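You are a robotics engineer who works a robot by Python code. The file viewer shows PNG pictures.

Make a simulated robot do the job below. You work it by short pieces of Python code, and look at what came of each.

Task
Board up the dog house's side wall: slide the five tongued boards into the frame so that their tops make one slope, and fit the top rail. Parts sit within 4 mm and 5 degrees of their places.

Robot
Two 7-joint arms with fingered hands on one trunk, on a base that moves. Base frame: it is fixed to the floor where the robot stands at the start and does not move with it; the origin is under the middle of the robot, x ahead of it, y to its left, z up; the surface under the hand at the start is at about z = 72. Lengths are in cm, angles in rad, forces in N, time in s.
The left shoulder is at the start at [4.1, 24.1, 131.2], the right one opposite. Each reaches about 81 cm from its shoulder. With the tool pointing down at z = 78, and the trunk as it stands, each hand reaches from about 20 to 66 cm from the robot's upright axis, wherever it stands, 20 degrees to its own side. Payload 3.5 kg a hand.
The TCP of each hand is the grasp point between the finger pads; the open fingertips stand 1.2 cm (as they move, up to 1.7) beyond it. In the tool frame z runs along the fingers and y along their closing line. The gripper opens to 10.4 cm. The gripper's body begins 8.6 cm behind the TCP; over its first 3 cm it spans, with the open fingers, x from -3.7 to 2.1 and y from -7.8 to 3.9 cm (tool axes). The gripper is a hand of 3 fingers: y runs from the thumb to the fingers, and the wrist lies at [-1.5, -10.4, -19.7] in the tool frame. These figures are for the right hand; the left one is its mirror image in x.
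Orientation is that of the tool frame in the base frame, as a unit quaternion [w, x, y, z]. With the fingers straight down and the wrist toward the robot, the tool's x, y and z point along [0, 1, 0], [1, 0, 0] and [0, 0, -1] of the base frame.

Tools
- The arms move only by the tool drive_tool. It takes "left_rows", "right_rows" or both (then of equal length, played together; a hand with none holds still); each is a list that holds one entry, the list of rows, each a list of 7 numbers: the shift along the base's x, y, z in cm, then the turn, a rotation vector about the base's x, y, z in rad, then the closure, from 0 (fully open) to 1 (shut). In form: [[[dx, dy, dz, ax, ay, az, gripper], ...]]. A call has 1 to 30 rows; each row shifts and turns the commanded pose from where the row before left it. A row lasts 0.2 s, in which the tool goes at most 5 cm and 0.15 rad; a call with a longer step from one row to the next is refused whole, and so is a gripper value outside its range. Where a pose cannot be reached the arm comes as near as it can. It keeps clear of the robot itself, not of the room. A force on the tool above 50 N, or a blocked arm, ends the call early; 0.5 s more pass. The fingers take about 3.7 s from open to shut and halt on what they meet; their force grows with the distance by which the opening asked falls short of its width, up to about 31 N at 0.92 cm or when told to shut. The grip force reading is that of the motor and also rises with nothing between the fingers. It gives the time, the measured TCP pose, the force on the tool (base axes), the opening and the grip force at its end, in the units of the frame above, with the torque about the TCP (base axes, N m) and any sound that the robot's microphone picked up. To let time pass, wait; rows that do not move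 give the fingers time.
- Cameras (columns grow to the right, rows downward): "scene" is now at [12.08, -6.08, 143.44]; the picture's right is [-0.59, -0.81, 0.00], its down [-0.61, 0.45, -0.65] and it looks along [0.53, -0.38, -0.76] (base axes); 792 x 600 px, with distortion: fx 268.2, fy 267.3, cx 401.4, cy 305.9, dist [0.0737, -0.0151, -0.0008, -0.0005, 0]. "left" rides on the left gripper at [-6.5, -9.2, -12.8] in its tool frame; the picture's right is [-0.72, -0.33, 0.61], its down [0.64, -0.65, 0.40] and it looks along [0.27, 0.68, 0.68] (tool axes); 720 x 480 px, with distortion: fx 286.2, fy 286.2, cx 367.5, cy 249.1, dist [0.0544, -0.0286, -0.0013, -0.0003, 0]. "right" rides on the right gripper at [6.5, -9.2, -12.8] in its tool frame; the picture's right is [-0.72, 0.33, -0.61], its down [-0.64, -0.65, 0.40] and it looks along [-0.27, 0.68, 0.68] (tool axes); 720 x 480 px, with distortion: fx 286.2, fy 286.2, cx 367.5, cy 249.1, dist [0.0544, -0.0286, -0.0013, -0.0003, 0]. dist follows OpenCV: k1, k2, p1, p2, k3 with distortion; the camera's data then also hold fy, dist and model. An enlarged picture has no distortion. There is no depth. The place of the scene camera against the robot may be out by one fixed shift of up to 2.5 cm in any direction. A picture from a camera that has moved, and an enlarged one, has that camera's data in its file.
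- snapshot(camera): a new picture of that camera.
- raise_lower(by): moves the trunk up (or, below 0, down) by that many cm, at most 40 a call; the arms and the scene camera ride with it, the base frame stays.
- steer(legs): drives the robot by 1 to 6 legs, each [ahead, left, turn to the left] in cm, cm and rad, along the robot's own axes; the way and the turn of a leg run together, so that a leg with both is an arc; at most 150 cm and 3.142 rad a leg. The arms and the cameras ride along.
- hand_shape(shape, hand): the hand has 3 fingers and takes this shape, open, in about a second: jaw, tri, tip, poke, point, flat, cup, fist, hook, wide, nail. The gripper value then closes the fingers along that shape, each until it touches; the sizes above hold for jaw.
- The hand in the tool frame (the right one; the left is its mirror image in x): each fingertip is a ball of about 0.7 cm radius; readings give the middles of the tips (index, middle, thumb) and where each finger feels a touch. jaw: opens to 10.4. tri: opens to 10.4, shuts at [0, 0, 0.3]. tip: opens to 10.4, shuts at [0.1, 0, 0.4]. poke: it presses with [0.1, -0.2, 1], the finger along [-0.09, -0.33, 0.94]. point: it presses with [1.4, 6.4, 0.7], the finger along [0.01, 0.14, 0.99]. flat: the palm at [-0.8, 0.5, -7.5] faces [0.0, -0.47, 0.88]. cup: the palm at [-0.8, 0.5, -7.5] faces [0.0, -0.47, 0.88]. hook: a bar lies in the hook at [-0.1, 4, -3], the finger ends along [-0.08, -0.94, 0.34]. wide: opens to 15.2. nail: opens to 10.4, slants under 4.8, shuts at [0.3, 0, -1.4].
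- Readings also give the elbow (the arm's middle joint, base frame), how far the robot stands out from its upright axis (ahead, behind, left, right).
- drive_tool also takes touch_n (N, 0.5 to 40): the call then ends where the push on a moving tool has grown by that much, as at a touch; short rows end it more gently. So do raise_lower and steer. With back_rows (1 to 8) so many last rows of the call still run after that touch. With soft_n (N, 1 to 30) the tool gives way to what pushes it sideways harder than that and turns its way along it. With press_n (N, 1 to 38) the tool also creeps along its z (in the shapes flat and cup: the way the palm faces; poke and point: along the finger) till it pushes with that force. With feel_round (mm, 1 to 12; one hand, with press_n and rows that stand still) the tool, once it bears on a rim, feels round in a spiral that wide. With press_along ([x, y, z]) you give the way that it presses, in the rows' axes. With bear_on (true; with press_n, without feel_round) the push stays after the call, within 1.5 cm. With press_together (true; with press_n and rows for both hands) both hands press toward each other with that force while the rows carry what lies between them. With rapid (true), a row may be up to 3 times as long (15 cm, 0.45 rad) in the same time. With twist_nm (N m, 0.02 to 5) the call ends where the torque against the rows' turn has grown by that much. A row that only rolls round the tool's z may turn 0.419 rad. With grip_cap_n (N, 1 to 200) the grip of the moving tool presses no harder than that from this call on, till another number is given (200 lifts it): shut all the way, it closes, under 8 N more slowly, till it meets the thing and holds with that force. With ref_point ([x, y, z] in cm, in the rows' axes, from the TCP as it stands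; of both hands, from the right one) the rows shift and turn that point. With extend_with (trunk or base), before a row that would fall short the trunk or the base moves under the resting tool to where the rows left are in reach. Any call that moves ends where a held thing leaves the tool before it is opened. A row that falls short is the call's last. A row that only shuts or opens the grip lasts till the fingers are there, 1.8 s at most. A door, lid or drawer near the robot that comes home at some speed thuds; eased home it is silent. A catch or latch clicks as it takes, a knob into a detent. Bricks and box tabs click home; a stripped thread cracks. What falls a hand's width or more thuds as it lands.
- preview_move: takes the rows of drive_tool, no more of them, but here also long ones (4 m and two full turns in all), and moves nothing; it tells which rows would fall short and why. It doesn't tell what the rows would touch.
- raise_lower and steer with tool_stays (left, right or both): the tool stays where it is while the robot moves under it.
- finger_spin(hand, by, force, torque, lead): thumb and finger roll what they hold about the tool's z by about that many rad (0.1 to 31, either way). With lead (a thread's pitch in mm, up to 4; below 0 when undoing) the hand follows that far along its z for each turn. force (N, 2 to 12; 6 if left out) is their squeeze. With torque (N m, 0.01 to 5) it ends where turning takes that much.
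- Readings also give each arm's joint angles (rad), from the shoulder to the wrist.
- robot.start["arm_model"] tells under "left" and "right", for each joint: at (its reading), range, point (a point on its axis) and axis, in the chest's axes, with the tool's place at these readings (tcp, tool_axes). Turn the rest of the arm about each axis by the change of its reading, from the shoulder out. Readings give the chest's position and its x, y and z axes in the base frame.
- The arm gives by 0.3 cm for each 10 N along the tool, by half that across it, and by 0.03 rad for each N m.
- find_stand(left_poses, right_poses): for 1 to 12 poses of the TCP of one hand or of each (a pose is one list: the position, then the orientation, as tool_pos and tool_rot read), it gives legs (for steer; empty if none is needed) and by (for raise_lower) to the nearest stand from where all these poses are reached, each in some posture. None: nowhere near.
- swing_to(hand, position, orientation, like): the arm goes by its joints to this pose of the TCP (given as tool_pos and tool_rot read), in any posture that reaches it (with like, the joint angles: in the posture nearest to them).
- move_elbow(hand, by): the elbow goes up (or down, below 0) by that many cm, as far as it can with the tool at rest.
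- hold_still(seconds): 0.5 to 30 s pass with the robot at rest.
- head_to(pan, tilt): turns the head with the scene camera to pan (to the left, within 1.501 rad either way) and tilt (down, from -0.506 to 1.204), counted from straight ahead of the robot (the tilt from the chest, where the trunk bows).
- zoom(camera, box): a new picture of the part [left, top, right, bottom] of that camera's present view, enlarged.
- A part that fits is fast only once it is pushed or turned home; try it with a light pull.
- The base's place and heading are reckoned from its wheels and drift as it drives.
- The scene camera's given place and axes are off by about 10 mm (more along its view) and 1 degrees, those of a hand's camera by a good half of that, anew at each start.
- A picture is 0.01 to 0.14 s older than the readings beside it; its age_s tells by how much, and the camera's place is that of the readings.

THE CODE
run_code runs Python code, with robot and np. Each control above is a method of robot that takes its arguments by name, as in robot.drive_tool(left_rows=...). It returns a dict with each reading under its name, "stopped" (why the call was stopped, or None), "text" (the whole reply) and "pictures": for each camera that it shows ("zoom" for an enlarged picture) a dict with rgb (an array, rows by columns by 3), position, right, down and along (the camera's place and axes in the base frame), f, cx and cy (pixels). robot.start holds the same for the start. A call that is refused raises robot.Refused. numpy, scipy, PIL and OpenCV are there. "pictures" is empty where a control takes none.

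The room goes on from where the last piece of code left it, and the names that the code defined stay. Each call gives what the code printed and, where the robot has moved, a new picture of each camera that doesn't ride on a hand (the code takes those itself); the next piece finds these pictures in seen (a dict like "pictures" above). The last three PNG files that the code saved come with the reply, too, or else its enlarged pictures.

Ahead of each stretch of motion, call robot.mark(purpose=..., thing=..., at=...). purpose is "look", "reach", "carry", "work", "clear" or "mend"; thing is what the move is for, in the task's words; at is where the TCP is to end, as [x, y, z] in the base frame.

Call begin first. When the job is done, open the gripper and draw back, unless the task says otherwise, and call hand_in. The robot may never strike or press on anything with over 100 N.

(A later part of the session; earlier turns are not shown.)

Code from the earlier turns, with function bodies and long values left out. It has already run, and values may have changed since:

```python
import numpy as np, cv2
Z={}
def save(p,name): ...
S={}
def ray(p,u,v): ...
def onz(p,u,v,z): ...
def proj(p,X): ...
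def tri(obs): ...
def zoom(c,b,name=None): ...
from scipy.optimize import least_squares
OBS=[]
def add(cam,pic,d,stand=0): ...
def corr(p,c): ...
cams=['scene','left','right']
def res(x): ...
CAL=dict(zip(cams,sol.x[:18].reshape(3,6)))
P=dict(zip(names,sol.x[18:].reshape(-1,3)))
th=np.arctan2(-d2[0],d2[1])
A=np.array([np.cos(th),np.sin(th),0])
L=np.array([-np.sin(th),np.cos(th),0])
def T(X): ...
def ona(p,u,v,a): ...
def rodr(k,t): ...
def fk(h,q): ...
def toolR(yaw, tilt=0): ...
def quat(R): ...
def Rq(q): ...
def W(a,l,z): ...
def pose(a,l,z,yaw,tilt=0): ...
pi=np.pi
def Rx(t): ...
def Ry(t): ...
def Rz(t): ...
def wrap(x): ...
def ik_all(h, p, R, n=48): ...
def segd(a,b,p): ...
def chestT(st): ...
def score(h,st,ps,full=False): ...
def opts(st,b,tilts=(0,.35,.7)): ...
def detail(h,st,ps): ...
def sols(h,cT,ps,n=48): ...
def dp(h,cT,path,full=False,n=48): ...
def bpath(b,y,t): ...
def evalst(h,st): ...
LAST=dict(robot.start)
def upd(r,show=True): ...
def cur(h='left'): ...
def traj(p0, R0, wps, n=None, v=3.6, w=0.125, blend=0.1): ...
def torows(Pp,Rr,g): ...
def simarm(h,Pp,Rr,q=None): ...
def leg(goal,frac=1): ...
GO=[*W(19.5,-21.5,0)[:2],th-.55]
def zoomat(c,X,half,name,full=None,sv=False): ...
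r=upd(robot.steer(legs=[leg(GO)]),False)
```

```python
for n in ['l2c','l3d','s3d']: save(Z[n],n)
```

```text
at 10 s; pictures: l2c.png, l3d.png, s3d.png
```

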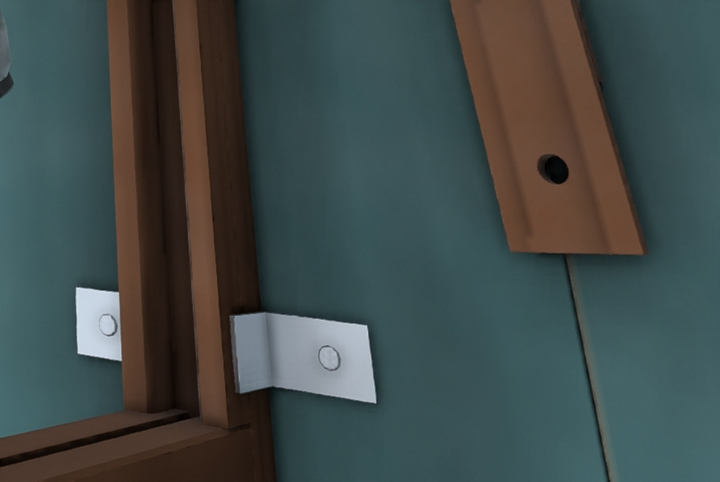

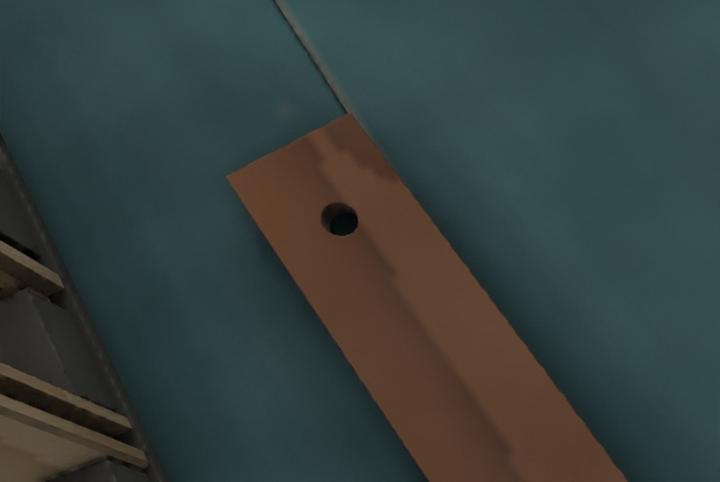

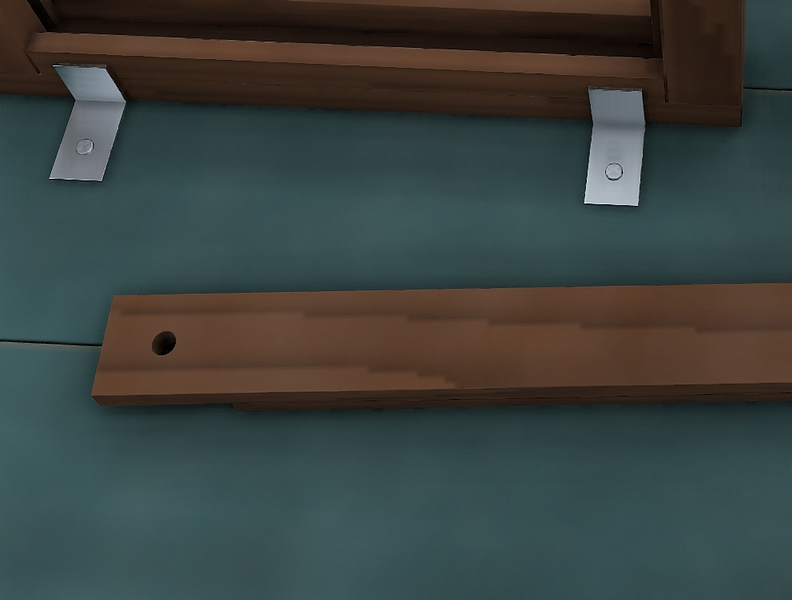

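```python
add('scene','s3c',dict(b1t=(139,128),b1gl=(127,286),b1gr=(154,287),b2t=(297,224),b2gl=(263,111),b2gr=(290,112),b3t=(417,295),b3gl=(373,183),b3gr=(400,183),b4t=(567,71),b4gl=(574,236),b4gr=(604,237),b5t=(724,264),b5gl=(653,149),b5gr=(682,149),b1bl=(95,499),b1br=(119,500),b2b=(219,504),b3b=(331,510)),2)
add('left','l3a',dict(b4t=(68,257),b4gl=(284,179),b4gr=(273,150),b5t=(255,56),b5gl=(126,195),b5gr=(118,170),b3t=(412,369)),2)
add('left','l3b',dict(b3gl=(147,62),b3gr=(139,36),b2t=(264,54),b2gl=(117,174),b2gr=(109,141),b1t=(191,331),b1gl=(406,279),b1gr=(390,241),b1bl=(594,354),b1br=(581,325),b2b=(524,209),b3b=(470,95)),2)
add('left','l2a',dict(b4t=(118,118),b4gl=(237,88),b4gr=(235,73),b5t=(249,35),b3t=(280,207),b2t=(235,228),b2gl=(141,305),b2gr=(142,289),b1t=(153,393),b1gl=(283,376),b1gr=(282,357),hR=(571,431)),1)
add('left','l2b',dict(dS=(169,184),Sfr=(235,170),Sfl=(226,230),Sbl=(145,250),Sbr=(156,194),sR=(454,404),sRb=(290,427),hR=(539,84),RRb=(492,60),RRf=(570,34)),1)
add('left','l2c',dict(sL=(329,357),sLb=(107,324),hL=(553,169),RLb=(509,251),RLf=(643,254)),1)
add('left','l3c',dict(dS=(95,274),Sfr=(192,185),Sfl=(248,369),Sbl=(82,412),Sbr=(40,232),sR=(579,383),sRb=(276,454)),2)
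add('left','l3d',dict(hR=(339,219),RRb=(226,177),RRf=(351,113)),2)
add('scene','s3a',dict(dT=(138,64),Tfl=(88,129),Tfr=(185,145),Tbr=(224,67),Tbl=(131,52),sL=(424,509),bL=(334,459),sLb=(477,350)),2)
add('scene','s3b',dict(dS=(360,100),Sfl=(310,153),Sfr=(386,165),Sbl=(317,84),Sbr=(389,95),sR=(279,380),bR=(384,343),hR=(582,510),RRb=(627,469),RRf=(638,551)),2)
add('scene','s3d',dict(hL=(164,343),RLb=(113,295),RLf=(92,395)),2)
add('scene','tops',dict(b1gr=(185,372),b2gl=(235,178),b2gr=(264,172),b3t=(443,314),b3gl=(347,248),b3gr=(375,242),b4gl=(583,194),b4gr=(612,188),b5t=(720,194),b5gl=(609,135),b5gr=(635,130)),0)
HD={0:0.,1:-.552,2:-.887}
FN=['x0','y0','th','z0','Wh','pw','pd','hc','sl','dl','do','sa','sw','sz']
F0_=np.array([66.3,-28.2,th,71,14.4,3.3,4,93.4,.254,2,0,4.5,12.2,.3])
def fpts(f):
    x0,y0,t,z0,Wh,pw,pd,hc,sl,dl,do,sa,sw,sz=f; k=np.tan(sl); d={}
    for n,l in dict(Tl=Wh+pw,Tr=Wh,Sl=-Wh,Sr=-Wh-pw).items():
        d[n[0]+'f'+n[1]]=(-pd/2,l,hc+k*l); d[n[0]+'b'+n[1]]=(pd/2,l,hc+k*l)
    for n,l in dict(dT=Wh+pw/2+do,dS=-Wh-pw/2+do).items(): d[n]=(0,l-dl*np.sin(sl),hc+k*l+dl*np.cos(sl))
    d.update(bL=(-pd/2,Wh+pw,z0),bR=(-pd/2,-Wh-pw,z0),sL=(-sa,sw,z0+sz),sR=(-sa,-sw,z0+sz),sLb=(sa,sw,z0+sz),sRb=(sa,-sw,z0+sz))
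    return {n:Rz(t)@np.array(v)+[x0,y0,0] for n,v in d.items()}
def pproj(p,X):
    if 'dist' in p: return proj(p,X)
    X=np.atleast_2d(X)-p['position']; z=X@p['along']; return np.c_[p['cx']+p['f']*(X@p['right'])/z,p['cy']+p['f']*(X@p['down'])/z]
def fixcam(p,cam,st,C,shift,DR):
    q=corr(p,C[cam])
    if cam=='scene': q['position']=q['position']+Rz(HD[st])@shift
    if st!=2:
        dr=DR[st]; R=Rz(dr[2]); q['position']=R@q['position']+[dr[0],dr[1],0]
        for k in('right','down','along'): q[k]=R@q[k]
    return q
def BA(verbose=True):
    global CAL,SHIFT,DRIFT,FP,P
    fn=set(fpts(F0_)); names=[]; X0=[]
    for k in dict.fromkeys(o[0] for o in OBS):
        ob=[(Z[o[2]],o[3],o[4]) for o in OBS if o[0]==k]
        if len(ob)>1 and k not in fn: names.append(k); X0.append(tri(ob)[0])
    G={}
    for o in OBS:
        if o[0] in fn or o[0] in names: G.setdefault((o[1],o[2],o[5]),[]).append(o)
    views=list(dict.fromkeys((c,)+tuple(np.round(Z[p]['position'],0)) for c,p,_ in G)); nv=len(views)
    def un(x):
        X=fpts(x[27:41]); X.update(zip(names,x[41+6*nv:].reshape(-1,3)))
        return dict(zip(cams,x[:18].reshape(3,6))),x[18:21],x[21:27].reshape(2,3),X,x[41:41+6*nv].reshape(nv,6)
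    def res(x,rep=False):
        C,sh,DR,X,VN=un(x); r=[]
        for (cam,pic,st),ob in G.items():
            q=corr(fixcam(Z[pic],cam,st,C,sh,DR),VN[views.index((cam,)+tuple(np.round(Z[pic]['position'],0)))])
            e=pproj(q,np.array([X[o[0]] for o in ob]))-np.array([o[3:5] for o in ob]); r.append(e.ravel()/1.2)
            if rep: print(pic,round(np.sqrt((e**2).mean()),2),[(o[0],np.round(ee,1).tolist()) for o,ee in zip(ob,e) if abs(ee).max()>3])
        r+=[C['scene']/[.7,.7,1.2,.012,.012,.012],sh/1.2,(DR/[[1,1,.02],[.5,.5,.01]]).ravel(),(VN/[.04,.04,.04,.0015,.0015,.0015]).ravel()]+[C[c]/[.4,.4,.6,.007,.007,.007] for c in cams[1:]]
        r.append(np.array([X[k][2]-X['hL'][2] for k in('hR','RRb','RRf','RLb','RLf')])/.02)
        return np.concatenate(r)
    sol=least_squares(res,np.r_[np.zeros(27),F0_,np.zeros(6*nv),np.concatenate(X0)],loss='soft_l1',f_scale=2,x_scale='jac')
    CAL,SHIFT,DRIFT,P,VN=un(sol.x); FP=dict(zip(FN,sol.x[27:41])); sd=np.sqrt(np.diag(np.linalg.inv(sol.jac.T@sol.jac)))
    if verbose:
        res(sol.x,True); print(CAL,SHIFT,DRIFT,'\nsd left',sd[6:12]); print({k:(round(float(v),3),round(float(e),3)) for (k,v),e in zip(FP.items(),sd[27:41])})
BA()
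def setframe():
    global th,A,L,O
    th=FP['th']; A=np.array([np.cos(th),np.sin(th),0]); L=np.array([-np.sin(th),np.cos(th),0]); O=np.array([FP['x0'],FP['y0'],0])
def T(X): return (np.array(X)-O)@Rz(th)
def W(a,l,z): return O+a*A+l*L+np.array([0,0,z])
def Wv(X): return O+np.array(X)@Rz(th).T
setframe()
def cam(p,c): return fixcam(p,c,2,CAL,SHIFT,DRIFT)
for k in sorted(P): print(k,T(P[k]))
```

```text
frame 1.19 [('dT', [4.8, -0.9])]
bots 1.07 []
tops 0.83 []
l0 1.3 [('dT', [3.1, -1.6]), ('Tfr', [-4.1, 0.3])]
r0 1.72 [('dT', [2.6, 4.0])]
r1 0.98 []
s3c 0.59 []
l3a 0.42 []
l3b 1.03 [('b1t', [-3.2, 1.2])]
l2a 0.97 []
l2b 1.13 []
l2c 0.47 []
l3c 1.23 [('dS', [0.4, 3.4])]
l3d 0.24 []
s3a 1.91 [('dT', [6.9, 0.4])]
s3b 0.67 []
s3d 0.51 []
{'scene': array([ 0.801, -0.517,  2.31 ,  0.005,  0.006,  0.014]), 'left': array([ 0.103, -0.066, -0.784,  0.003,  0.001, -0.009]), 'right': array([-0.054, -0.071,  0.431, -0.009,  0.004, -0.005])} [ 0.68   0.135 -0.333] [[-0.508 -0.3    0.011]
 [-0.18  -0.18   0.004]] 
sd left [0.296 0.271 0.397 0.003 0.003 0.004]
{'x0': (65.633, 0.344), 'y0': (-27.695, 0.348), 'th': (-0.334, 0.005), 'z0': (72.031, 0.6), 'Wh': (14.219, 0.109), 'pw': (3.318, 0.031), 'pd': (3.856, 0.036), 'hc': (94.135, 0.468), 'sl': (0.245, 0.001), 'dl': (1.98, 0.037), 'do': (0.07, 0.03), 'sa': (4.487, 0.039), 'sw': (11.996, 0.095), 'sz': (0.239, 0.07)}
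RLb [-11.709   7.917  74.268]
RLf [-15.674   7.625  74.266]
RRb [ -9.162 -29.951  74.27 ]
RRf [-13.114 -30.184  74.267]
Sbl [  1.928 -14.219  90.582]
Sbr [  1.928 -17.536  89.753]
Sfl [ -1.928 -14.219  90.582]
Sfr [ -1.928 -17.536  89.753]
Tbl [ 1.928 17.536 98.517]
Tbr [ 1.928 14.219 97.688]
Tfl [-1.928 17.536 98.517]
Tfr [-1.928 14.219 97.688]
b1bl [ -3.077 -23.82   73.285]
b1br [ -2.986 -24.882  72.957]
b1gl [ -3.087 -23.807  91.025]
b1gr [ -3.085 -24.849  91.031]
b1t [  2.822 -24.296  92.688]
b2b [ -3.008 -29.366  73.126]
b2gl [  3.077 -28.878  93.773]
b2gr [  3.025 -29.9    93.823]
b2t [ -3.12  -29.33   95.415]
b3b [ -3.057 -34.347  73.168]
b3gl [  2.98 -33.79  89.64]
b3gr [  2.971 -34.842  89.674]
b3t [ -3.075 -34.34   91.126]
b4gl [ -3.066 -38.766  95.232]
b4gr [ -3.076 -39.784  95.275]
b4t [  3.078 -39.344  96.711]
b5gl [  2.954 -43.731  92.487]
b5gr [  3.016 -44.839  92.438]
b5t [ -3.082 -44.264  93.954]
bL [-1.928 17.536 72.031]
bR [ -1.928 -17.536  72.031]
dS [ -0.    -16.288  92.106]
dT [ -0.     15.467 100.041]
hL [-13.542   5.304  74.268]
hR [-11.288 -27.628  74.268]
sL [-4.487 11.996 72.269]
sLb [ 4.487 11.996 72.269]
sR [ -4.487 -11.996  72.269]
sRb [  4.487 -11.996  72.269]
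at 10 s; pictures: none, as the robot has not moved
```

```python
OBS[:]=[o for o in OBS if not(o[0]=='b1t' and o[2]=='l3b')]
def TRot(yaw,tilt=0): return toolR(th+yaw,tilt)
GRIP=[.3]
def state():
    p,R=cur(); Rt=Rz(-th)@R
    print('t',LAST['time_s'],'stop',LAST['stopped'],'| tcp',T(p),'y',Rt[:,1],'z',Rt[:,2],'\n F',np.array(LAST['left_wrist_force'])@Rz(th),'M',np.array(LAST['left_ft_torque'])@Rz(th),'w',LAST['left_gripper_width'],'gf',LAST['left_grasp_force'],'tips',LAST['left_fingertips'],'\n q',LAST['left_joint angles'],'elbow',np.round(T(LAST['left_elbow'])),'chest',LAST['chest position'])
def plan(wps,g=None,**k):
    p,R=cur(); tr=traj(p,R,[(Wv(x),Rr) for x,Rr in wps],**k)
    return tr,torows(*tr,GRIP[0] if g is None else (GRIP[0],g) if np.isscalar(g) else g)
def go(wps,g=None,opts={},**k):
    tr,rows=plan(wps,g,**k); t=robot.preview_move(left_rows=rows)['text']
    assert 'every row is in reach' in t,t
    r=upd(robot.drive_tool(left_rows=rows,**opts),False); GRIP[0]=rows[0][-1][6]; state(); return r
def sim(wps,every=3,**k):
    tr,rows=plan(wps,**k); o=simarm('left',*tr)
    for i in list(range(0,len(o)-1,every))+[len(o)-1]: print(np.round(T(tr[0][i]),1),np.round(o[i][0],2),np.round(T(o[i][1])),round(o[i][3],3))
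    print(robot.preview_move(left_rows=rows)['text'])
def mark(p,t,x): robot.mark(purpose=p,thing=t,at=[round(float(v),1) for v in Wv(x)])
Rk=TRot(-pi/2)
sim([((-.4,-39.3,100),Rk),((-.4,-39.3,93),Rk),((-.4,-39.3,99),Rk),((-10,-39.3,99),Rk),((-10,-10,99),TRot(-.5)),((0,9,99),TRot(0)),((0,11.4,94),TRot(0))],n=30,blend=0.01)
mark('reach','tallest board',(-.4,-39.3,92.8))
r=go([((-1.5,-37,106),TRot(-1.53)),((-.4,-39.3,99.5),Rk)],g=.67,v=3)
Z['l4']=robot.snapshot(camera='left')['pictures']['left']; save(Z['l4'],'l4')
Z['s4']=robot.snapshot(camera='scene')['pictures']['scene']
zoomat('scene',W(0,-38,99),66,'s4a',Z['s4'],True); zoomat('left',W(0,-39,95),90,'l4a',Z['l4'],True);
```

```text
[ -5.7 -22.8 112.8] [ 1.24  1.07 -1.06  2.16  1.4  -1.18  0.19] [ -9.  15. 126.] 0.0
[ -3.9 -28.4 108.4] [ 1.21  0.88 -1.13  1.95  1.3  -1.12  0.09] [ -7.   9. 124.] 0.0
[ -1.2 -36.8 101.9] [ 1.18  0.58 -1.2   1.52  1.29 -1.01 -0.16] [ -7.   1. 120.] 0.0
[ -0.4 -39.3  93.7] [ 1.09  0.43 -1.24  1.24  1.3  -0.87 -0.36] [ -9.  -3. 117.] 0.0
[ -5.9 -39.3  99. ] [ 1.13  0.51 -1.26  1.57  1.16 -0.97 -0.04] [ -8.  -1. 119.] 0.0
[-10.  -32.8  99. ] [ 1.01  0.71 -1.25  2.    0.83 -1.08  0.47] [ -9.   6. 117.] 0.0
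[-10.  -22.4  99. ] [ 0.82  1.   -1.18  2.34  0.56 -1.2   0.92] [-11.  15. 119.] 0.0
[-10.  -12.1  99. ] [ 0.63  1.32 -1.14  2.51  0.36 -1.26  1.33] [-15.  22. 123.] 0.073
[-5.9 -2.3 99. ] [ 0.55  1.66 -1.16  2.51  0.32 -1.03  1.6 ] [-19.  27. 132.] 0.005
[-0.9  7.4 99. ] [ 0.56  1.86 -1.23  2.33  0.37 -0.8   1.75] [-22.  28. 137.] 0.0
[-0.  11.4 94. ] [ 0.54  1.8  -1.38  2.16  0.17 -0.69  1.9 ] [-21.  28. 135.] 0.0
left hand would fall short: row 21, 22 (row 21: joint 4 at its end (1 is at the shoulder); short by 2.8 cm and 0.105 rad; another posture of the arm reaches the last pose; with extend_with the robot looks for a place from which the rows are in reach)
left fingertips at the last pose, as now bent (base frame): [[73.2, -18.7, 93.8], [73.9, -17.2, 93.8], [65.2, -15.3, 93.8]]
t 12.2 stop None | tcp [ -0.365 -38.953  99.39 ] y [ 0.004 -1.     0.004] z [ 0.003 -0.004 -1.   ] 
 F [ 0.44   0.258 -0.3  ] M [-0.038 -0.013 -0.04 ] w 3.24 gf 0.0 tips [[-0.63, 2.25, 0.29], [1.13, 2.47, 0.37], [0.05, -1.97, 0.2]] 
 q [1.148, 0.475, -1.192, 1.36, 1.286, -0.983, -0.267] elbow [ -8.  -2. 119.] chest [12.91, -28.15, 131.32]
at 12 s; pictures: scene, l4.png, s4a.png, l4a.png
```

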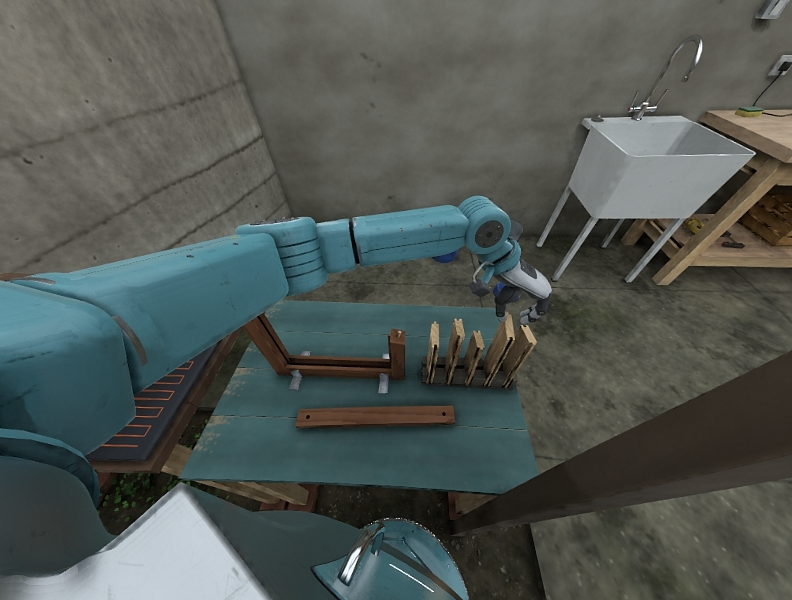

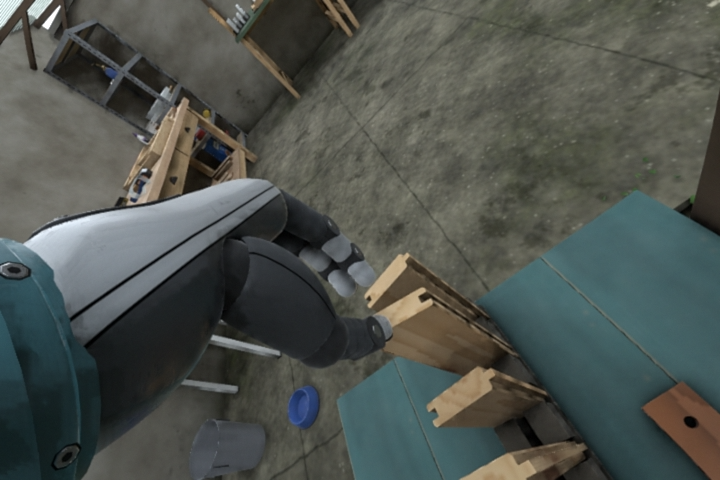

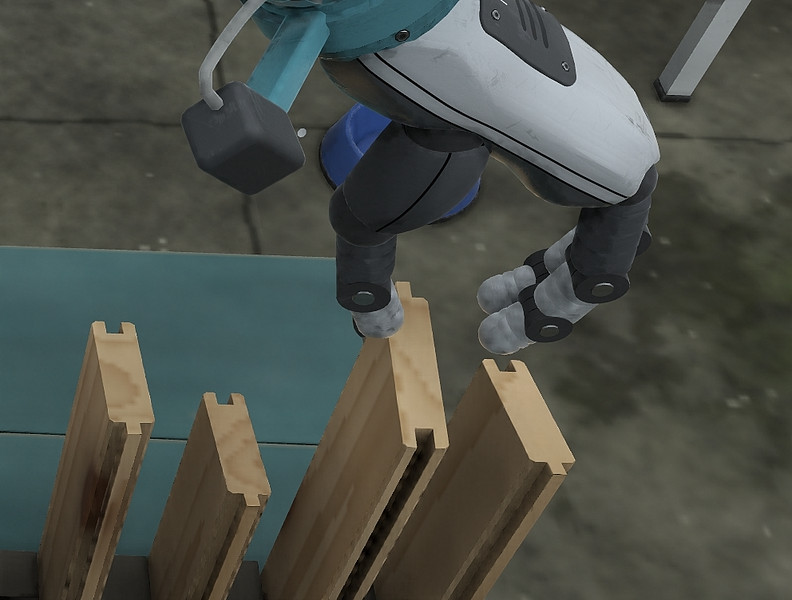

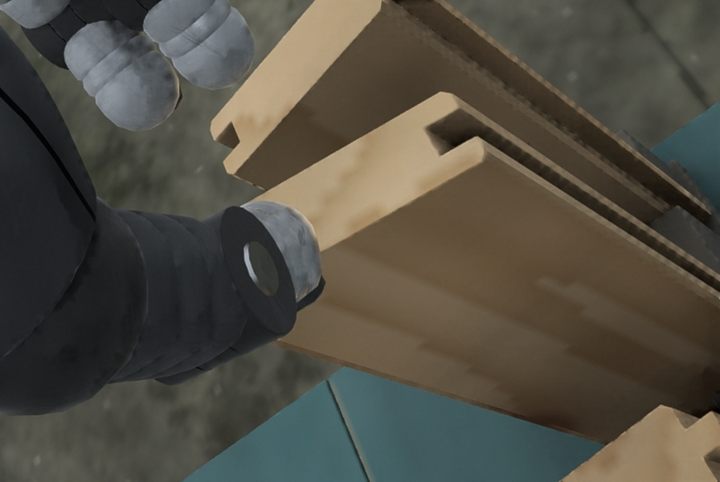

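```python
r=robot.snapshot(camera='left'); print(r['text'])
def tcp_from(p):
    Rc=np.array([p['right'],p['down'],p['along']]).T; R=Rc@RCT.T; return np.array(p['position'])-R@PCT,R
R0=Rq(robot.start['left_tool_rot']); p0=np.array(robot.start['left_tool_pos']); l_=S['left']
RCT=R0.T@np.array([l_['right'],l_['down'],l_['along']]).T; PCT=R0.T@(l_['position']-p0); print(PCT)
for n in ['l3','l3a','l3d','l4','l4a']: print(n,T(tcp_from(Z[n])[0]))
for n in ['s3','s3a','s3d','s4','s4a']: print(n,Z[n]['position'],Z[n]['along'])
p,R=cur(); tips=p+np.array(LAST['left_fingertips'])@R.T
print(proj(cam(Z['l4a'],'left'),tips)); print(proj(cam(Z['s4a'],'scene'),tips))
for k in ['b4gl','b4gr','b5gl','b5gr']: print(k,proj(cam(Z['l4a'],'left'),P[k]),proj(cam(Z['s4a'],'scene'),P[k]))
zoom('left',[415,350,595,480],'l4b'); zoom('left',[590,370,720,460],'l4c');
```

```text
taken
[ -6.522  -9.208 -12.836]
l3 [ -5.717 -22.725 112.769]
l3a [ -5.717 -22.725 112.769]
l3d [ -5.717 -22.725 112.769]
l4 [ -0.306 -38.952  99.403]
l4a [ -0.306 -38.952  99.403]
s3 [ 23.88 -32.42 143.44] [ 0.629 -0.171 -0.758]
s3a [ 23.88 -32.42 143.44] [ 0.629 -0.171 -0.758]
s3d [ 23.88 -32.42 143.44] [ 0.629 -0.171 -0.758]
s4 [ 23.95 -32.16 143.45] [ 0.629 -0.172 -0.758]
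s4a [ 23.95 -32.16 143.45] [ 0.629 -0.172 -0.758]
[[223.928  40.078]
 [147.997  95.115]
 [280.49  279.902]]
[[505.868 332.444]
 [498.863 293.303]
 [374.535 310.657]]
b4gl [[498.689 150.114]] [[410.526 446.755]]
b4gr [[470.133 103.577]] [[441.   447.52]]
b5gl [[240.301 168.709]] [[489.191 360.449]]
b5gr [[224.348 133.56 ]] [[517.983 361.066]]
at 12 s; pictures: l4b.png, l4c.png
```

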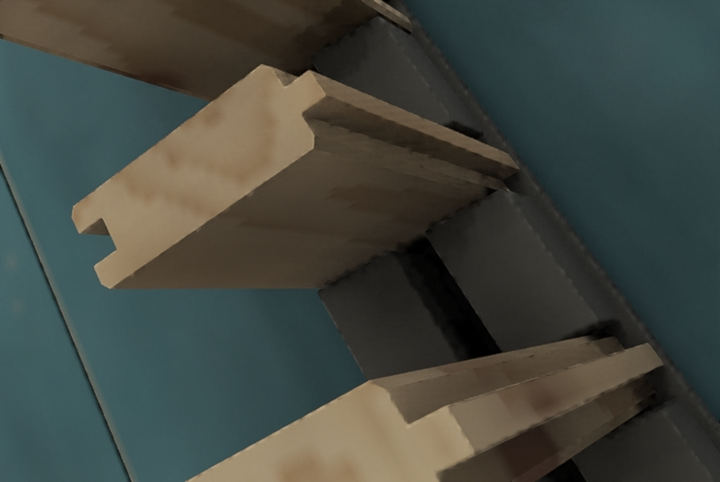

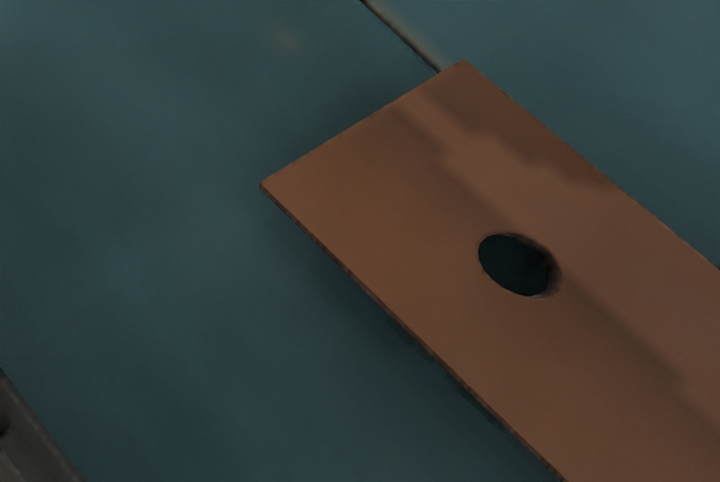

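```python
print(LAST['robot x, y, heading'])
OBS[:]=[o[:5]+(3 if o[5]==2 else o[5],) for o in OBS]; HD[3]=HD[2]
add('left','l4a',dict(b4gl=(482,143),b4gr=(452,97),b5gl=(226,166),b5gr=(212,130)),2)
add('left','l4b',dict(b3t=(318,83),b3gl=(98,275),b3gr=(75,224),b2t=(460,429)),2)
add('left','l4c',dict(hR=(520,265),RRb=(260,184),RRf=(464,60)),2)
add('scene','s4a',dict(b4t=(403,283),b4gl=(411,446),b4gr=(441,447),b5gl=(489,360),b5gr=(518,360),b5t=(558,474),b3t=(252,505),b3gl=(209,393),b3gr=(237,393),b2t=(133,434),b2gl=(99,321),b2gr=(127,322)),2)
KN=[('left','l4a',tips[0],(213,50),5),('left','l4a',tips[1],(138,90),5),('scene','s4a',tips[0],(499,333),3),('scene','s4a',tips[1],(496,295),3)]
FN=['x0','y0','th','z0','Wh','pw','pd','hc','sl','dl','do','sa','sw','sz','ds']
F0_=np.array([65.6,-27.7,th,72,14.2,3.3,4,94.1,.245,2,0,4.5,12,.25,0])
def fpts(f):
    x0,y0,t,z0,Wh,pw,pd,hc,sl,dl,do,sa,sw,sz,ds=f; k=np.tan(sl); d={}
    for n,l in dict(Tl=Wh+pw,Tr=Wh,Sl=-Wh,Sr=-Wh-pw).items():
        d[n[0]+'f'+n[1]]=(-pd/2,l,hc+k*l); d[n[0]+'b'+n[1]]=(pd/2,l,hc+k*l)
    for n,l in dict(dT=Wh+pw/2+do+ds,dS=-Wh-pw/2+do-ds).items(): d[n]=(0,l-dl*np.sin(sl),hc+k*l+dl*np.cos(sl))
    d.update(bL=(-pd/2,Wh+pw,z0),bR=(-pd/2,-Wh-pw,z0),sL=(-sa,sw,z0+sz),sR=(-sa,-sw,z0+sz),sLb=(sa,sw,z0+sz),sRb=(sa,-sw,z0+sz))
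    R=Rz(t); return {n:R@np.array(v)+[x0,y0,0] for n,v in d.items()}
def BA(verbose=True):
    global CAL,SHIFT,DRIFT,FP,P,VN,VIEWS
    fn=set(fpts(F0_)); names=[]; X0=[]
    for k in dict.fromkeys(o[0] for o in OBS):
        ob=[(Z[o[2]],o[3],o[4]) for o in OBS if o[0]==k]
        if len(ob)>1 and k not in fn: names.append(k); X0.append(P[k] if k in P else tri(ob)[0])
    G={}
    for o in OBS:
        if o[0] in fn or o[0] in names: G.setdefault((o[1],o[2],o[5]),[]).append(o)
    vk=lambda c,p:(c,)+tuple(np.round(Z[p]['position'],1))
    VIEWS=views=list(dict.fromkeys([vk(c,p) for c,p,_ in G]+[vk(k[0],k[1]) for k in KN])); nv=len(views); i0=33; i1=i0+len(FN); i2=i1+6*nv
    def un(x):
        X=fpts(x[i0:i1]); X.update(zip(names,x[i2:].reshape(-1,3)))
        return dict(zip(cams,x[:18].reshape(3,6))),x[18:21],x[21:33].reshape(4,3),X,x[i1:i2].reshape(nv,6)
    def res(x,rep=False):
        C,sh,DR,X,VN=un(x); r=[]
        for (c,pic,st),ob in G.items():
            q=corr(fixcam(Z[pic],c,st,C,sh,DR),VN[views.index(vk(c,pic))])
            e=pproj(q,np.array([X[o[0]] for o in ob]))-np.array([o[3:5] for o in ob]); r.append(e.ravel()/1.2)
            if rep: print(pic,round(np.sqrt((e**2).mean()),2),[(o[0],np.round(ee,1).tolist()) for o,ee in zip(ob,e) if abs(ee).max()>3],end='; ')
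        for c,pic,Xk,uv,sg in KN:
            e=pproj(corr(fixcam(Z[pic],c,2,C,sh,DR),VN[views.index(vk(c,pic))]),Xk)[0]-uv; r.append(e/sg)
            if rep: print('known',pic,e)
        r+=[C['scene']/[.7,.7,1.2,.012,.012,.012],sh/1.2,(DR/[[1,1,.02],[.5,.5,.01],[1,1,1],[.15,.15,.002]]).ravel(),(VN/[.04,.04,.04,.0015,.0015,.0015]).ravel()]+[C[c]/[.4,.4,.6,.007,.007,.007] for c in cams[1:]]
        r.append(np.array([X[k][2]-X['hL'][2] for k in('hR','RRb','RRf','RLb','RLf')])/.02)
        return np.concatenate(r)
    sol=least_squares(res,np.r_[np.zeros(33),F0_,np.zeros(6*nv),np.concatenate(X0)],loss='soft_l1',f_scale=2,x_scale='jac',ftol=1e-5)
    CAL,SHIFT,DRIFT,P,VN=un(sol.x); FP=dict(zip(FN,sol.x[i0:i1])); sd=np.sqrt(np.diag(np.linalg.inv(sol.jac.T@sol.jac)))
    if verbose:
        res(sol.x,True); print(CAL,SHIFT,DRIFT,'\nsd left',sd[6:12]); print({k:(round(float(v),3),round(float(e),3)) for (k,v),e in zip(FP.items(),sd[i0:i1])})
BA(); setframe()
for k in sorted(P):
    if k[0] in 'bdh': print(k,T(P[k]))
print(VN); state()
```

```text
[11.39, -26.33, -0.887]
frame 0.76 []; bots 1.05 []; tops 1.03 []; l0 0.97 [('Tfr', [-3.4, 0.0])]; r0 1.11 []; r1 0.88 []; s3c 0.53 []; l3a 0.49 []; l3b 0.75 []; l2a 0.74 []; l2b 1.07 []; l2c 0.54 []; l3c 0.79 []; l3d 0.55 []; s3a 0.75 []; s3b 0.69 []; s3d 0.55 []; l4a 0.6 []; l4b 0.73 []; l4c 0.39 []; s4a 0.63 []; known l4a [-0.703 -6.084]
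known l4a [-1.071  8.531]
known s4a [1.989 1.182]
known s4a [-1.818  0.047]
{'scene': array([ 0.749, -0.535,  2.391,  0.006,  0.005,  0.011]), 'left': array([ 0.232, -0.184, -0.853,  0.002, -0.   , -0.011]), 'right': array([ 0.044, -0.05 ,  0.466, -0.007,  0.005, -0.006])} [ 0.71  -0.104 -0.298] [[-0.661 -0.372  0.011]
 [-0.161 -0.365  0.004]
 [ 0.     0.    -0.   ]
 [ 0.049 -0.108 -0.   ]] 
sd left [0.08  0.107 0.228 0.003 0.002 0.003]
{'x0': (65.41, 0.191), 'y0': (-27.865, 0.182), 'th': (-0.331, 0.004), 'z0': (72.35, 0.249), 'Wh': (14.134, 0.048), 'pw': (3.305, 0.02), 'pd': (3.846, 0.025), 'hc': (94.342, 0.197), 'sl': (0.245, 0.001), 'dl': (1.891, 0.033), 'do': (0.163, 0.019), 'sa': (4.466, 0.022), 'sw': (11.95, 0.044), 'sz': (0.219, 0.07), 'ds': (0.187, 0.02)}
b1bl [ -3.057 -23.723  73.574]
b1br [ -2.974 -24.779  73.273]
b1gl [ -3.08  -23.694  91.243]
b1gr [ -3.078 -24.732  91.251]
b1t [  2.995 -24.234  92.765]
b2b [ -2.99  -29.246  73.421]
b2gl [  3.046 -28.73   94.005]
b2gr [  3.003 -29.754  94.049]
b2t [ -3.094 -29.199  95.585]
b3b [ -3.039 -34.206  73.464]
b3gl [  3.012 -33.669  89.82 ]
b3gr [  2.963 -34.66   89.926]
b3t [ -3.094 -34.145  91.392]
b4gl [ -3.087 -38.596  95.463]
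b4gr [ -3.072 -39.628  95.487]
b4t [  3.055 -39.175  96.907]
b5gl [  2.969 -43.569  92.68 ]
b5gr [  2.987 -44.644  92.675]
b5t [ -3.094 -44.048  94.192]
bL [-1.923 17.439 72.35 ]
bR [ -1.923 -17.439  72.35 ]
dS [ -0.    -16.268  92.226]
dT [  0.     15.678 100.208]
hL [-13.48    5.289  74.554]
hR [-11.254 -27.503  74.56 ]
[[ 0.002  0.003  0.003  0.    -0.     0.   ]
 [-0.002  0.001 -0.002 -0.    -0.     0.   ]
 [ 0.    -0.001  0.002 -0.     0.    -0.   ]
 [-0.017 -0.    -0.011 -0.    -0.     0.   ]
 [-0.027 -0.017  0.007  0.001 -0.    -0.002]
 [-0.014 -0.012 -0.015 -0.    -0.001  0.   ]
 [ 0.052  0.028  0.007 -0.     0.002  0.001]
 [ 0.017 -0.004  0.01   0.     0.001 -0.   ]]
t 12.2 stop None | tcp [ -0.311 -38.719  99.39 ] y [ 0.001 -1.     0.004] z [ 0.003 -0.004 -1.   ] 
 F [ 0.44   0.257 -0.3  ] M [-0.038 -0.013 -0.04 ] w 3.24 gf 0.0 tips [[-0.63, 2.25, 0.29], [1.13, 2.47, 0.37], [0.05, -1.97, 0.2]] 
 q [1.148, 0.475, -1.192, 1.36, 1.286, -0.983, -0.267] elbow [ -8.  -2. 119.] chest [12.91, -28.15, 131.32]
at 12 s; pictures: none, as the robot has not moved
```

```python
Rk=TRot(-pi/2)
def grip(g,n=2,**o):
    r=upd(robot.drive_tool(left_rows=[[[0,0,0,0,0,0,float(g)]]*n],**o),False); GRIP[0]=g; state(); return r
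r=go([((-.55,-39.08,98.2),Rk),((-.55,-39.08,93.9),Rk)],v=1.5,opts=dict(touch_n=5))
if not r['stopped']:
    r=grip(1,3); print(r['text'])
def look(tag):
    for c in('left','scene'): Z[c[0]+tag]=robot.snapshot(camera=c)['pictures'][c]
look('5'); zoomat('scene',W(0,-38,88),66,'s5a',Z['s5'],True); zoomat('left',W(0,-39,92),110,'l5a',Z['l5'],True);
```

```text
t 14.8 stop None | tcp [ -0.727 -39.264  93.87 ] y [ 0.001 -1.     0.004] z [ 0.003 -0.004 -1.   ] 
 F [-0.42   0.913  0.3  ] M [ 0.003 -0.009  0.01 ] w 3.47 gf 0.1 tips [[-0.57, 2.43, 0.3], [1.02, 2.42, 0.42], [0.03, -2.41, 0.33]] 
 q [1.079, 0.426, -1.23, 1.248, 1.276, -0.873, -0.342] elbow [ -9.  -3. 117.] chest [12.99, -28.16, 131.36]
t 16.8 stop None | tcp [ -0.708 -39.257  93.86 ] y [ 0.001 -1.     0.006] z [ 0.003 -0.006 -1.   ] 
 F [0.251 0.192 0.3  ] M [-0.009 -0.035  0.01 ] w 0.72 gf 31.3 tips [[-0.8, 0.91, 0.39], [1.13, 0.99, 0.4], [0.09, -1.43, 0.25]] 
 q [1.077, 0.426, -1.23, 1.248, 1.274, -0.871, -0.34] elbow [ -9.  -3. 117.] chest [12.99, -28.16, 131.36]
time_s: 16.8
left_tool_pos: [51.98, -64.76, 93.86]
left_tool_rot: [0.003, 0.986, -0.164, 0.001]
left_wrist_force: [0.3, 0.1, 0.3]
left_mean force: [0.05, -0.08, 0.09]
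left_ft_torque: [-0.02, -0.03, 0.01]
left_gripper_width: 0.72
left_grasp_force: 31.3
left_shape: jaw
left_fingertips: [[-0.8, 0.91, 0.39], [1.13, 0.99, 0.4], [0.09, -1.43, 0.25]]
left_touch: [[-0.88, 0.47, 0.42], [1.1, 0.63, 0.4], [-0.06, -0.98, 0.28]]
left_joint angles: [1.077, 0.426, -1.23, 1.248, 1.274, -0.871, -0.34]
left_elbow: [56.3, -27.62, 116.8]
right_tool_pos: [-4.31, -57.66, 59.03]
right_tool_rot: [0.0, 0.942, 0.337, 0.001]
right_wrist_force: [0.0, 0.3, -1.0]
right_mean force: [-0.01, 0.14, 0.1]
right_ft_torque: [0.02, 0.03, -0.02]
right_gripper_width: 10.36
right_grasp_force: 0.0
right_shape: jaw
right_fingertips: [[0.53, 5.83, 0.35], [-1.06, 5.88, 0.37], [-0.01, -5.93, 0.2]]
right_joint angles: [0.269, 0.632, -2.039, 1.031, -0.911, -0.899, 2.728]
right_elbow: [-13.82, -58.05, 105.51]
left joints allow a turn about the tool's z of: [0.698, -2.443]
trunk travel left (down, up): [-40.7, 34.7]
robot x, y, heading: [11.39, -26.33, -0.887]
stands out: [59.5, 24.0, 41.6, 46.9]
chest position: [12.99, -28.16, 131.36]
chest axes: [[0.6313, -0.7734, -0.0577], [0.7747, 0.6323, 0.0], [0.0365, -0.0447, 0.9983]]
head pan, tilt: [0.62, 0.86]
at 17 s; pictures: scene, s5a.png, l5a.png
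```

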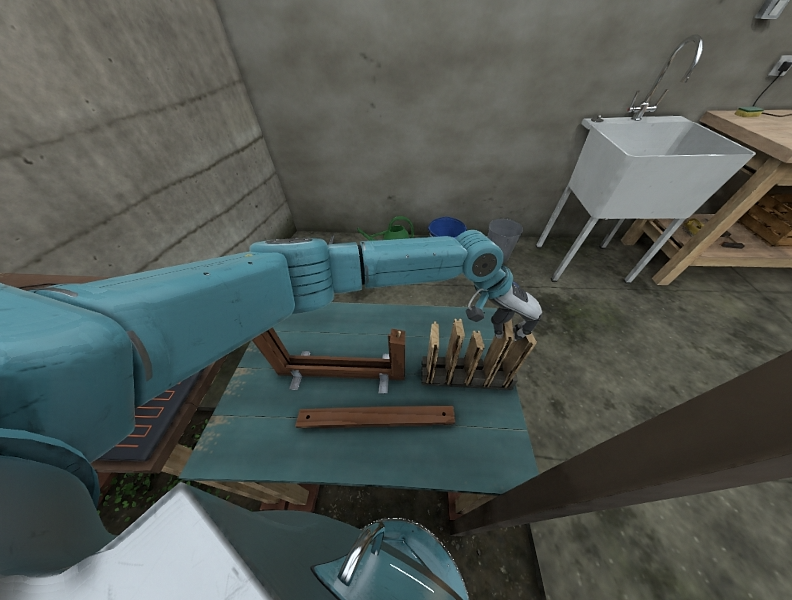

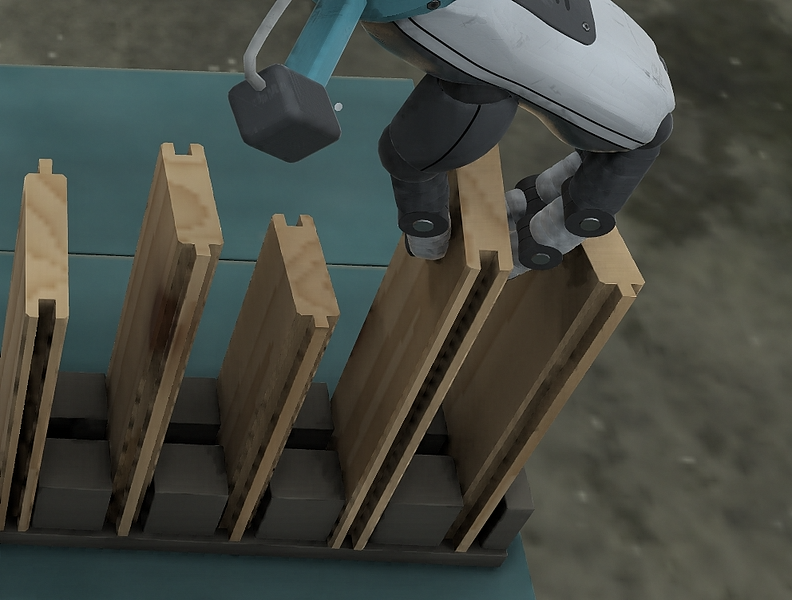

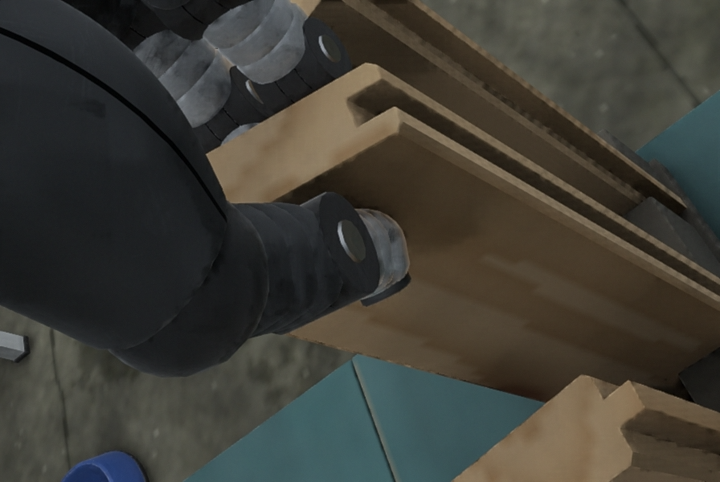

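```python
G4=cur()
wp=[((-.7,-39.25,98.6),Rk),((-2,-39.2,99.8),Rk),((-7,-38.9,100),Rk),((-9,-36.5,100),Rk),((-8.6,-20,99.8),TRot(-1.3)),((-3,-3,99.2),TRot(-.62)),((-.3,5,98.8),TRot(-.15)),((.2,9.2,98.2),TRot(0))]
sim(wp,blend=.03,v=3.3)
mark('carry','tallest board',(.2,11,95))
r=go(wp,blend=.03,v=3.3)
look('6'); save(Z['l6'],'l6'); zoomat('scene',W(0,10,87),66,'s6a',Z['s6'],True);
```

```text
[ -0.7 -39.3  93.9] [ 1.08  0.42 -1.23  1.25  1.27 -0.87 -0.34] [ -9.  -3. 117.] 0.0
[ -2.3 -39.2  99.5] [ 1.15  0.48 -1.22  1.43  1.25 -0.98 -0.18] [ -8.  -2. 119.] 0.0
[ -8.9 -34.6 100. ] [ 1.07  0.64 -1.24  1.85  1.05 -1.02  0.15] [ -8.   4. 118.] 0.0
[ -8.7 -24.8  99.9] [ 0.95  0.97 -1.2   2.15  0.96 -0.98  0.33] [ -9.  14. 120.] 0.0
[ -7.  -15.2  99.6] [ 0.8   1.31 -1.15  2.32  0.82 -0.86  0.59] [-13.  22. 124.] 0.0
[-4.  -5.9 99.3] [ 0.69  1.6  -1.17  2.37  0.6  -0.74  1.02] [-18.  27. 131.] 0.0
[-1.5  1.3 99. ] [ 0.68  1.75 -1.26  2.35  0.44 -0.76  1.42] [-20.  28. 134.] 0.0
[ 0.1  8.1 98.4] [ 0.69  1.83 -1.35  2.29  0.39 -0.81  1.69] [-21.  29. 136.] 0.0
[ 0.2  9.2 98.2] [ 0.7   1.84 -1.36  2.28  0.39 -0.8   1.72] [-22.  29. 136.] 0.0
every row is in reach
left fingertips at the last pose, as now bent (base frame): [[69.2, -20.3, 98.0], [69.9, -18.6, 98.0], [67.2, -18.8, 98.1]]
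t 18.7 stop stopped in row 8 (left hand): the held thing left the tool; the commanded pose is now the measured one | tcp [ -8.83  -30.396 100.12 ] y [ 0.096 -0.995  0.004] z [-0.001 -0.004 -1.   ] 
 F [ 0.248  0.508 -0.2  ] M [-0.     0.032 -0.02 ] w 0.0 gf 9.0 tips [[-0.59, 0.49, 0.43], [1.09, 0.28, 0.42], [-0.01, -0.54, 0.25]] 
 q [1.035, 0.785, -1.229, 1.991, 1.019, -1.012, 0.234] elbow [ -8.   8. 119.] chest [12.91, -28.12, 131.24]
at 19 s; pictures: scene, l6.png, s6a.png
```

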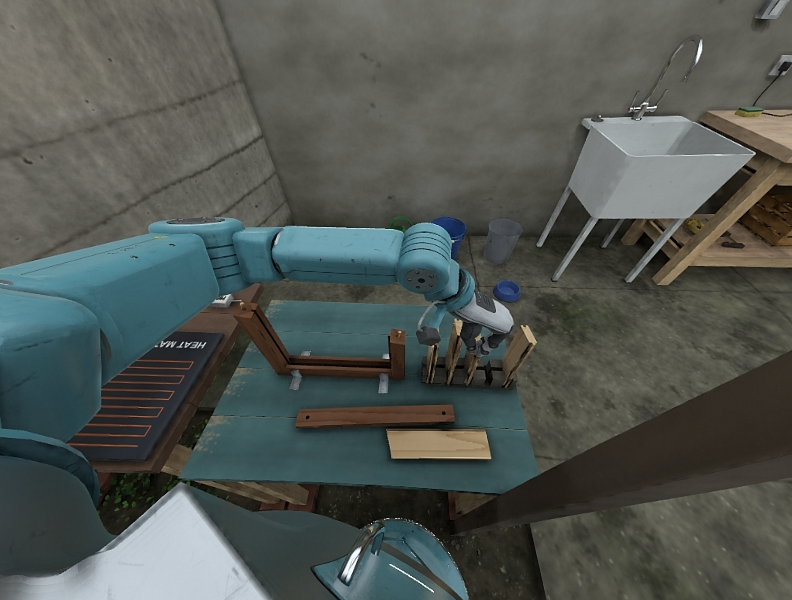

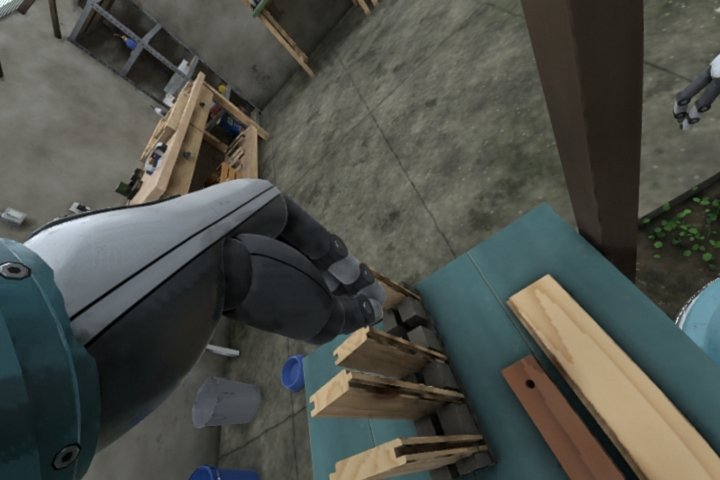

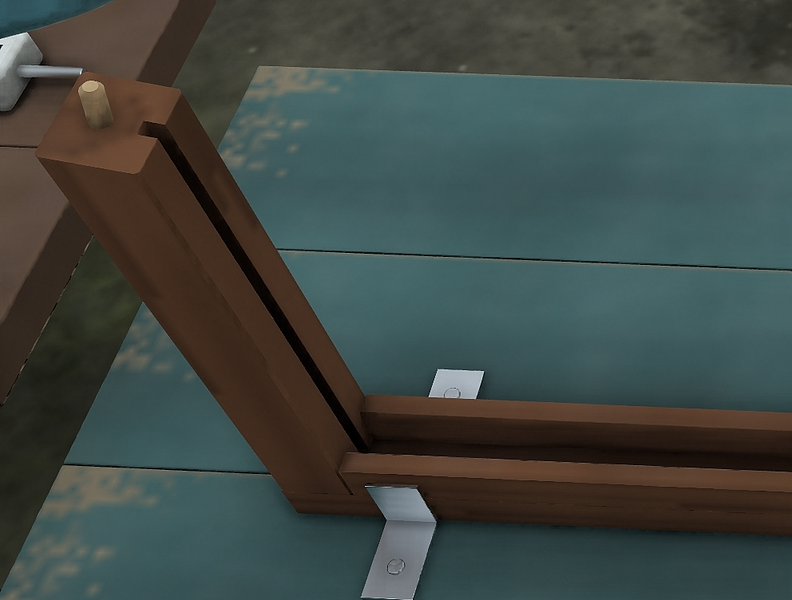

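```python
print(r['text'])
zoom('scene',[372,385,504,485],'s6b'); zoom('scene',[412,300,544,400],'s6c'); zoom('left',[480,260,660,400],'l6a')
for k in ['hR','RRb','RRf']: print(k,proj(cam(Z['s6b'],'scene'),P[k]),proj(cam(Z['l6a'],'left'),P[k]))
for k in ['b5t','b5gl','b2b','b3b','b1bl']: print(k,proj(cam(Z['s6c'],'scene'),P[k]))
```

```text
time_s: 18.7
left_tool_pos: [47.18, -53.74, 100.12]
left_tool_rot: [0.002, 0.993, -0.117, -0.001]
left_wrist_force: [0.4, 0.4, -0.2]
left_ft_torque: [0.01, 0.03, -0.02]
left_gripper_width: 0.0
left_grasp_force: 9.0
left_shape: jaw
left_fingertips: [[-0.59, 0.49, 0.43], [1.09, 0.28, 0.42], [-0.01, -0.54, 0.25]]
left_joint angles: [1.035, 0.785, -1.229, 1.991, 1.019, -1.012, 0.234]
left_elbow: [60.51, -17.53, 118.97]
right_tool_pos: [-4.31, -57.63, 59.03]
right_tool_rot: [0.0, 0.942, 0.337, 0.001]
right_wrist_force: [0.4, -0.6, -0.4]
right_ft_torque: [-0.01, -0.04, -0.01]
right_gripper_width: 10.36
right_grasp_force: 0.0
right_shape: jaw
right_fingertips: [[0.53, 5.83, 0.35], [-1.06, 5.88, 0.37], [-0.01, -5.93, 0.2]]
right_joint angles: [0.269, 0.634, -2.039, 1.035, -0.911, -0.899, 2.726]
right_elbow: [-13.91, -58.08, 105.44]
left joints allow a turn about the tool's z of: [3.142, -1.396]
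trunk travel left (down, up): [-40.7, 34.7]
robot x, y, heading: [11.39, -26.33, -0.887]
stands out: [47.8, 24.0, 50.4, 46.9]
chest position: [12.91, -28.12, 131.24]
chest axes: [[0.6312, -0.7735, -0.0578], [0.7748, 0.6323, -0.0001], [0.0366, -0.0447, 0.9983]]
head pan, tilt: [0.62, 0.86]
heard: thud
stopped in row 8 (left hand): the held thing left the tool; the commanded pose is now the measured one
hR [[433.802 181.11 ]] [[226.934 420.72 ]]
RRb [[487.785 131.688]] [[127.154 377.72 ]]
RRf [[501.367 230.396]] [[230.147 319.843]]
b5t [[729.652 264.241]]
b5gl [[659.437 150.009]]
b2b [[223.341 503.84 ]]
b3b [[335.477 509.791]]
b1bl [[ 99.738 497.833]]
at 19 s; pictures: s6b.png, s6c.png, l6a.png
```

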